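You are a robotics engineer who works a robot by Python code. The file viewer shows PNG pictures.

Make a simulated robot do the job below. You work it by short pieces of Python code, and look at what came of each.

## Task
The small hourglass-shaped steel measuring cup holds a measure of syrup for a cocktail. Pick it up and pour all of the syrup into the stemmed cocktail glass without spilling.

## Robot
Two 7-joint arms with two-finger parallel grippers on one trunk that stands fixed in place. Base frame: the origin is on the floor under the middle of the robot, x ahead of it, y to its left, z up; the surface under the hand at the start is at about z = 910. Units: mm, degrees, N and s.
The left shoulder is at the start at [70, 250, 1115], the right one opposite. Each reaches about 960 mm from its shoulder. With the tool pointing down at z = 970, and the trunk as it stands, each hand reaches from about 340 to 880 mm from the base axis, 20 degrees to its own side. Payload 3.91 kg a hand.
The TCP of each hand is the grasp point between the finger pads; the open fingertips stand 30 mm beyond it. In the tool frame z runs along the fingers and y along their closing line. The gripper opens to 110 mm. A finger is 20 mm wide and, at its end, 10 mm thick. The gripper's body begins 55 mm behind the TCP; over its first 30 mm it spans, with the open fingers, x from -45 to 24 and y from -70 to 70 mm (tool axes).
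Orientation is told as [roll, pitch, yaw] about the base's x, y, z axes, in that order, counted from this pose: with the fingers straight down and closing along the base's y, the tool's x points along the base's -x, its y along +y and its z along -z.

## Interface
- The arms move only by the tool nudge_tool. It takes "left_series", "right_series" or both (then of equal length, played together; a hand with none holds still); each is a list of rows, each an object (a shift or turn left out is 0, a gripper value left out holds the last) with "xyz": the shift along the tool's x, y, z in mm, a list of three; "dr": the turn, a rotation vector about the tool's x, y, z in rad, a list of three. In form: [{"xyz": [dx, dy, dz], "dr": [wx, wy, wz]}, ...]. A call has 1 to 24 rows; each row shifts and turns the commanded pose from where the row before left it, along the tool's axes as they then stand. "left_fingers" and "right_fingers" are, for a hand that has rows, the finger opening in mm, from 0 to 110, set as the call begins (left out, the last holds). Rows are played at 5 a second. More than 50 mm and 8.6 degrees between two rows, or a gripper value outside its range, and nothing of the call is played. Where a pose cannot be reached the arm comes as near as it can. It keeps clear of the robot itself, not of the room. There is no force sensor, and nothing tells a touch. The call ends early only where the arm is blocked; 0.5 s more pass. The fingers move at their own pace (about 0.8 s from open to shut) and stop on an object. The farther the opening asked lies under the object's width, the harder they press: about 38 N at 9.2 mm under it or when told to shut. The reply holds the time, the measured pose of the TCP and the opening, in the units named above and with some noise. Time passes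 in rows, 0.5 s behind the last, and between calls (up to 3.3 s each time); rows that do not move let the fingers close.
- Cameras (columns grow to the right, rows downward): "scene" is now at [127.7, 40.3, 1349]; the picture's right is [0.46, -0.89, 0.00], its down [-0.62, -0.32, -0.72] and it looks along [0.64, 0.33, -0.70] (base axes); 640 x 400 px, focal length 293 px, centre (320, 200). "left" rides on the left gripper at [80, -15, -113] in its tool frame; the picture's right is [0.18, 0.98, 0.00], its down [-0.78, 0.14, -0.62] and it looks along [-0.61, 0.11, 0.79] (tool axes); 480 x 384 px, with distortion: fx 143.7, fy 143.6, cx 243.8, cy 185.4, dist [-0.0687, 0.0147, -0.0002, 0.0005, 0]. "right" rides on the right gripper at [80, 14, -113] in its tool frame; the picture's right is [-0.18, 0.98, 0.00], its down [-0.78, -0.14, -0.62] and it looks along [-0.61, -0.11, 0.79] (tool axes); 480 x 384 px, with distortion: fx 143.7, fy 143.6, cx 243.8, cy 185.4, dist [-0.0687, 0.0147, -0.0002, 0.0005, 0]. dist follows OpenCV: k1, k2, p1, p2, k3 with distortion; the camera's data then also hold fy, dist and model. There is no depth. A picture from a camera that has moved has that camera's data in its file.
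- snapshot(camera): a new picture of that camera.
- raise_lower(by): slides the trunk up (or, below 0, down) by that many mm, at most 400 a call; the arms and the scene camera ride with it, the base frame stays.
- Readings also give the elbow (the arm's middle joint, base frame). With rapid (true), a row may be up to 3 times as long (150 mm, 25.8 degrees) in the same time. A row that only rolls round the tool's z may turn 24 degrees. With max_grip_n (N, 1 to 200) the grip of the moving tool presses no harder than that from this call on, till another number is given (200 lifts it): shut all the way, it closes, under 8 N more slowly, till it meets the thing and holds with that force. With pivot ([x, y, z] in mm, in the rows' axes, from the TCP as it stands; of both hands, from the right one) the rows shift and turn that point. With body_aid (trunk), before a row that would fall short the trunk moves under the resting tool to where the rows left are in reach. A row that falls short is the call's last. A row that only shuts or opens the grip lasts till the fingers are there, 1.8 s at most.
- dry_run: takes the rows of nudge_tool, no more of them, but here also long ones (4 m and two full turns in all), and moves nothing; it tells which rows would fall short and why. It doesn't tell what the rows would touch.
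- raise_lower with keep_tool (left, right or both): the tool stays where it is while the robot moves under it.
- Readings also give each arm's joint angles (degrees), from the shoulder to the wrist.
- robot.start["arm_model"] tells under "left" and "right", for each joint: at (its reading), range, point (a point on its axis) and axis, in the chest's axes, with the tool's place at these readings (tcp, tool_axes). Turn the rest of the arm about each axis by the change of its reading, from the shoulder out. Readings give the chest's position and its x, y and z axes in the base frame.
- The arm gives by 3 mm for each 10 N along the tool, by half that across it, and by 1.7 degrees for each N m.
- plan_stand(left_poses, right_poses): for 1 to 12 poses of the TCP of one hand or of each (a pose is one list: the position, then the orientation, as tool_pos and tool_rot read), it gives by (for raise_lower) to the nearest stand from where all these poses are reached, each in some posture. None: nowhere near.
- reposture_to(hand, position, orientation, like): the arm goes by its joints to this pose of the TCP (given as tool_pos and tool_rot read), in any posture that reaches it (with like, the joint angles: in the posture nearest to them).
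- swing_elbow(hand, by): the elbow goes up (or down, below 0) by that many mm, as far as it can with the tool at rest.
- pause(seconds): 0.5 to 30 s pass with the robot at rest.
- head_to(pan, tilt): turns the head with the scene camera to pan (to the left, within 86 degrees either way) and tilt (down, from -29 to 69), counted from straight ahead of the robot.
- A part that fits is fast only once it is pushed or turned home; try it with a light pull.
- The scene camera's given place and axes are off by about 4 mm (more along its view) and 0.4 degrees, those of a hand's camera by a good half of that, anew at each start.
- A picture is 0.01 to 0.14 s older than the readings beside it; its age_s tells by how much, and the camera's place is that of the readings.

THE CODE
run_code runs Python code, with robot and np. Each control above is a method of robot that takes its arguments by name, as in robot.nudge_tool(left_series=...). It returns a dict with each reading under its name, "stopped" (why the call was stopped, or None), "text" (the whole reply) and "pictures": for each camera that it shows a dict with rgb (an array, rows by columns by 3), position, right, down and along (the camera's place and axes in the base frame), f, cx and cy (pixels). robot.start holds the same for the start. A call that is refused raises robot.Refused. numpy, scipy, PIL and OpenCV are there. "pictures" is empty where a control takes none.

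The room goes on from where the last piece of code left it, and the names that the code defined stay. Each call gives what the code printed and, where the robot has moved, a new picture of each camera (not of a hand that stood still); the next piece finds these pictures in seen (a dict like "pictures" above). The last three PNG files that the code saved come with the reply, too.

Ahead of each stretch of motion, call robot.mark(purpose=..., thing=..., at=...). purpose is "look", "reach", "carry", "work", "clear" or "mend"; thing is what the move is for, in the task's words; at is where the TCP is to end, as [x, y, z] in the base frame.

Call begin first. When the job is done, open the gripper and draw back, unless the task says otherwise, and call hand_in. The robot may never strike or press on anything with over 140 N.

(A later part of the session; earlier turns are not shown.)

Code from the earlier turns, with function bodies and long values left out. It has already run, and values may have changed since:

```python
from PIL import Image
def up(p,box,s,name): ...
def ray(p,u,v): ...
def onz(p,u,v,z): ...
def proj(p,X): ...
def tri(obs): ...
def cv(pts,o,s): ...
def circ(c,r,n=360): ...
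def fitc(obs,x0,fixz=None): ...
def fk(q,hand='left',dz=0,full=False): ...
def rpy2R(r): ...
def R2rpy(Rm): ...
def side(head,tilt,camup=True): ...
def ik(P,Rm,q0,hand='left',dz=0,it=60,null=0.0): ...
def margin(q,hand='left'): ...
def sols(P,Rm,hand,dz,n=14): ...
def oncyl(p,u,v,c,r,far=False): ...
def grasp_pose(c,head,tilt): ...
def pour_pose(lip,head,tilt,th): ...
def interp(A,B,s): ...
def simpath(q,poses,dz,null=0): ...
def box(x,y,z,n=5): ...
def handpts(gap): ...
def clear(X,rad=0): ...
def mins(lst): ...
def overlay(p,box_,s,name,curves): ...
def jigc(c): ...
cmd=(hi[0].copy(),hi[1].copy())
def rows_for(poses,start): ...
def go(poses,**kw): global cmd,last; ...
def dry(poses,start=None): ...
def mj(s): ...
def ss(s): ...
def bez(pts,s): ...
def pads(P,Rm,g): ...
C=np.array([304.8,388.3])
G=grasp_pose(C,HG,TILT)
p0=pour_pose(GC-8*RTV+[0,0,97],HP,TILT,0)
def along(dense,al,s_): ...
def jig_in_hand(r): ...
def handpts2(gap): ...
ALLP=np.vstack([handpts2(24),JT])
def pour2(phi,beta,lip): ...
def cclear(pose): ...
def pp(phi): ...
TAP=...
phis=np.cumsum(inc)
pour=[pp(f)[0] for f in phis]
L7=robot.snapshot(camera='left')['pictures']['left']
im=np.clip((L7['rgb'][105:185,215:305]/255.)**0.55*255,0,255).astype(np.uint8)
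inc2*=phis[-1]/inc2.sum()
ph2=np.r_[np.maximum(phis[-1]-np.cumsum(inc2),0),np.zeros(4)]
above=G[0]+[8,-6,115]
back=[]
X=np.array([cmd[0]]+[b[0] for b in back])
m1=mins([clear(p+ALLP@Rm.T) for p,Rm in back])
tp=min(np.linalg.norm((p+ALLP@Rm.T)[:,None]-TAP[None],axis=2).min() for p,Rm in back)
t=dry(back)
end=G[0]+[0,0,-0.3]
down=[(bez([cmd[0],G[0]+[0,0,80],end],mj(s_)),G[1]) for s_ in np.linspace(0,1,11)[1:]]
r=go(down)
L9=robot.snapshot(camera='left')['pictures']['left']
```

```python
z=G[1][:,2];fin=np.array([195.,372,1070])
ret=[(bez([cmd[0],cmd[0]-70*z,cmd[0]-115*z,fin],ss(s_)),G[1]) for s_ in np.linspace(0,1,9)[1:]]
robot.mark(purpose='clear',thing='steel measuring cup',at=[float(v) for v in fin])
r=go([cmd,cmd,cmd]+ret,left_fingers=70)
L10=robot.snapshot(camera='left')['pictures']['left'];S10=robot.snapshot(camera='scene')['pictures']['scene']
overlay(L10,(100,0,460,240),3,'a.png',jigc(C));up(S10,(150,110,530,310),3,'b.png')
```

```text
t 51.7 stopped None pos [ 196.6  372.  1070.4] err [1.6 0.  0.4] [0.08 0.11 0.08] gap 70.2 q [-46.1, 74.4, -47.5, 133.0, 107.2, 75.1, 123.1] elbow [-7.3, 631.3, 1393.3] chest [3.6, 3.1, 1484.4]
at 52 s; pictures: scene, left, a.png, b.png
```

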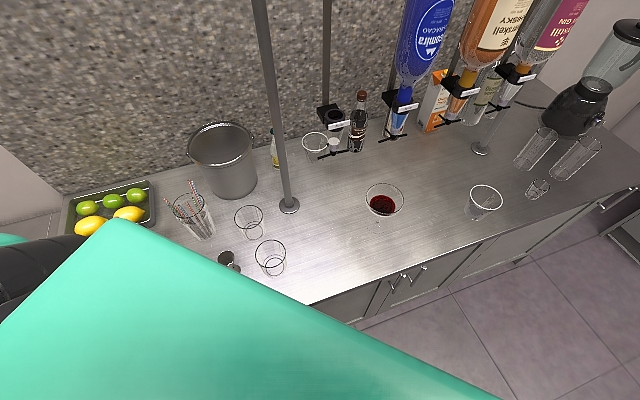

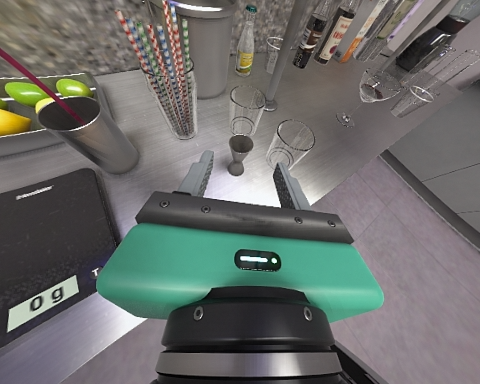

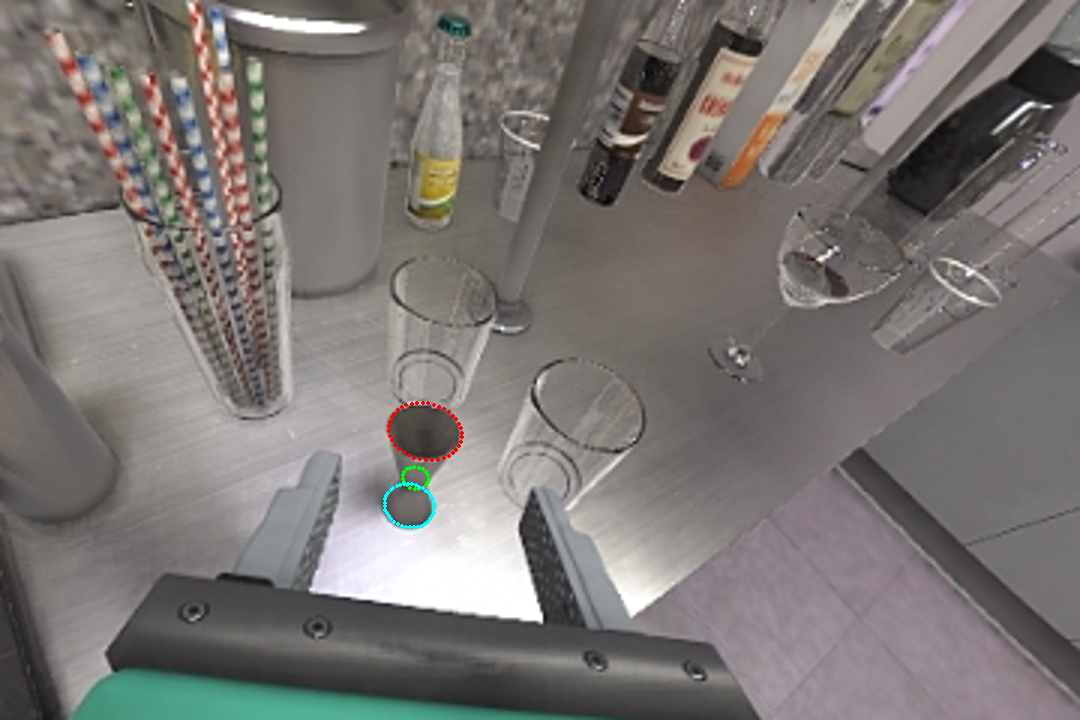

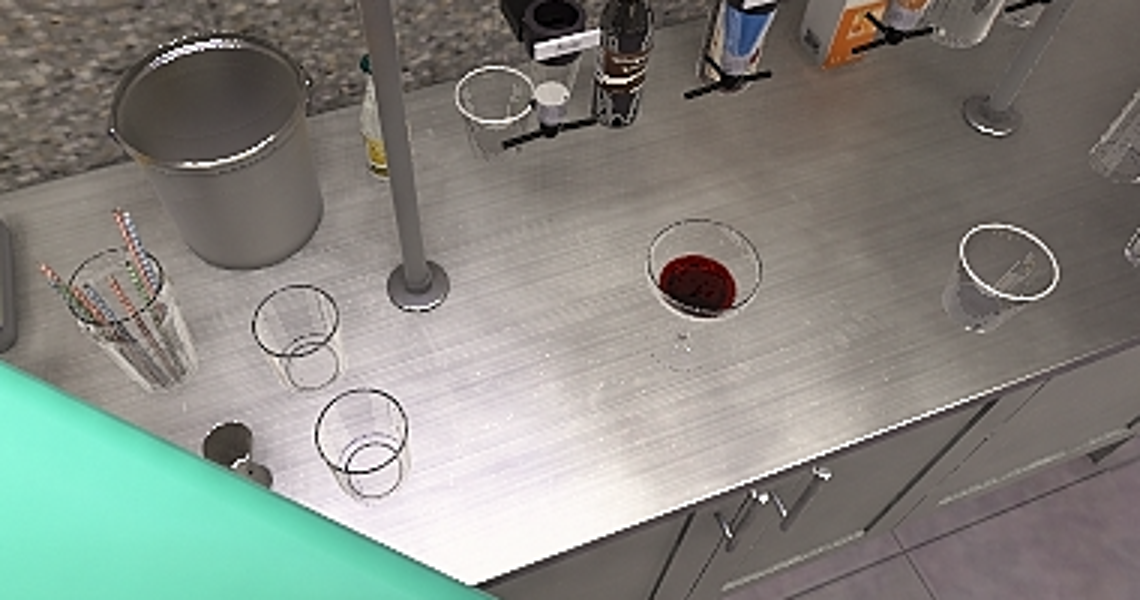

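Request:
hand_in()

```text
Handed in.
```

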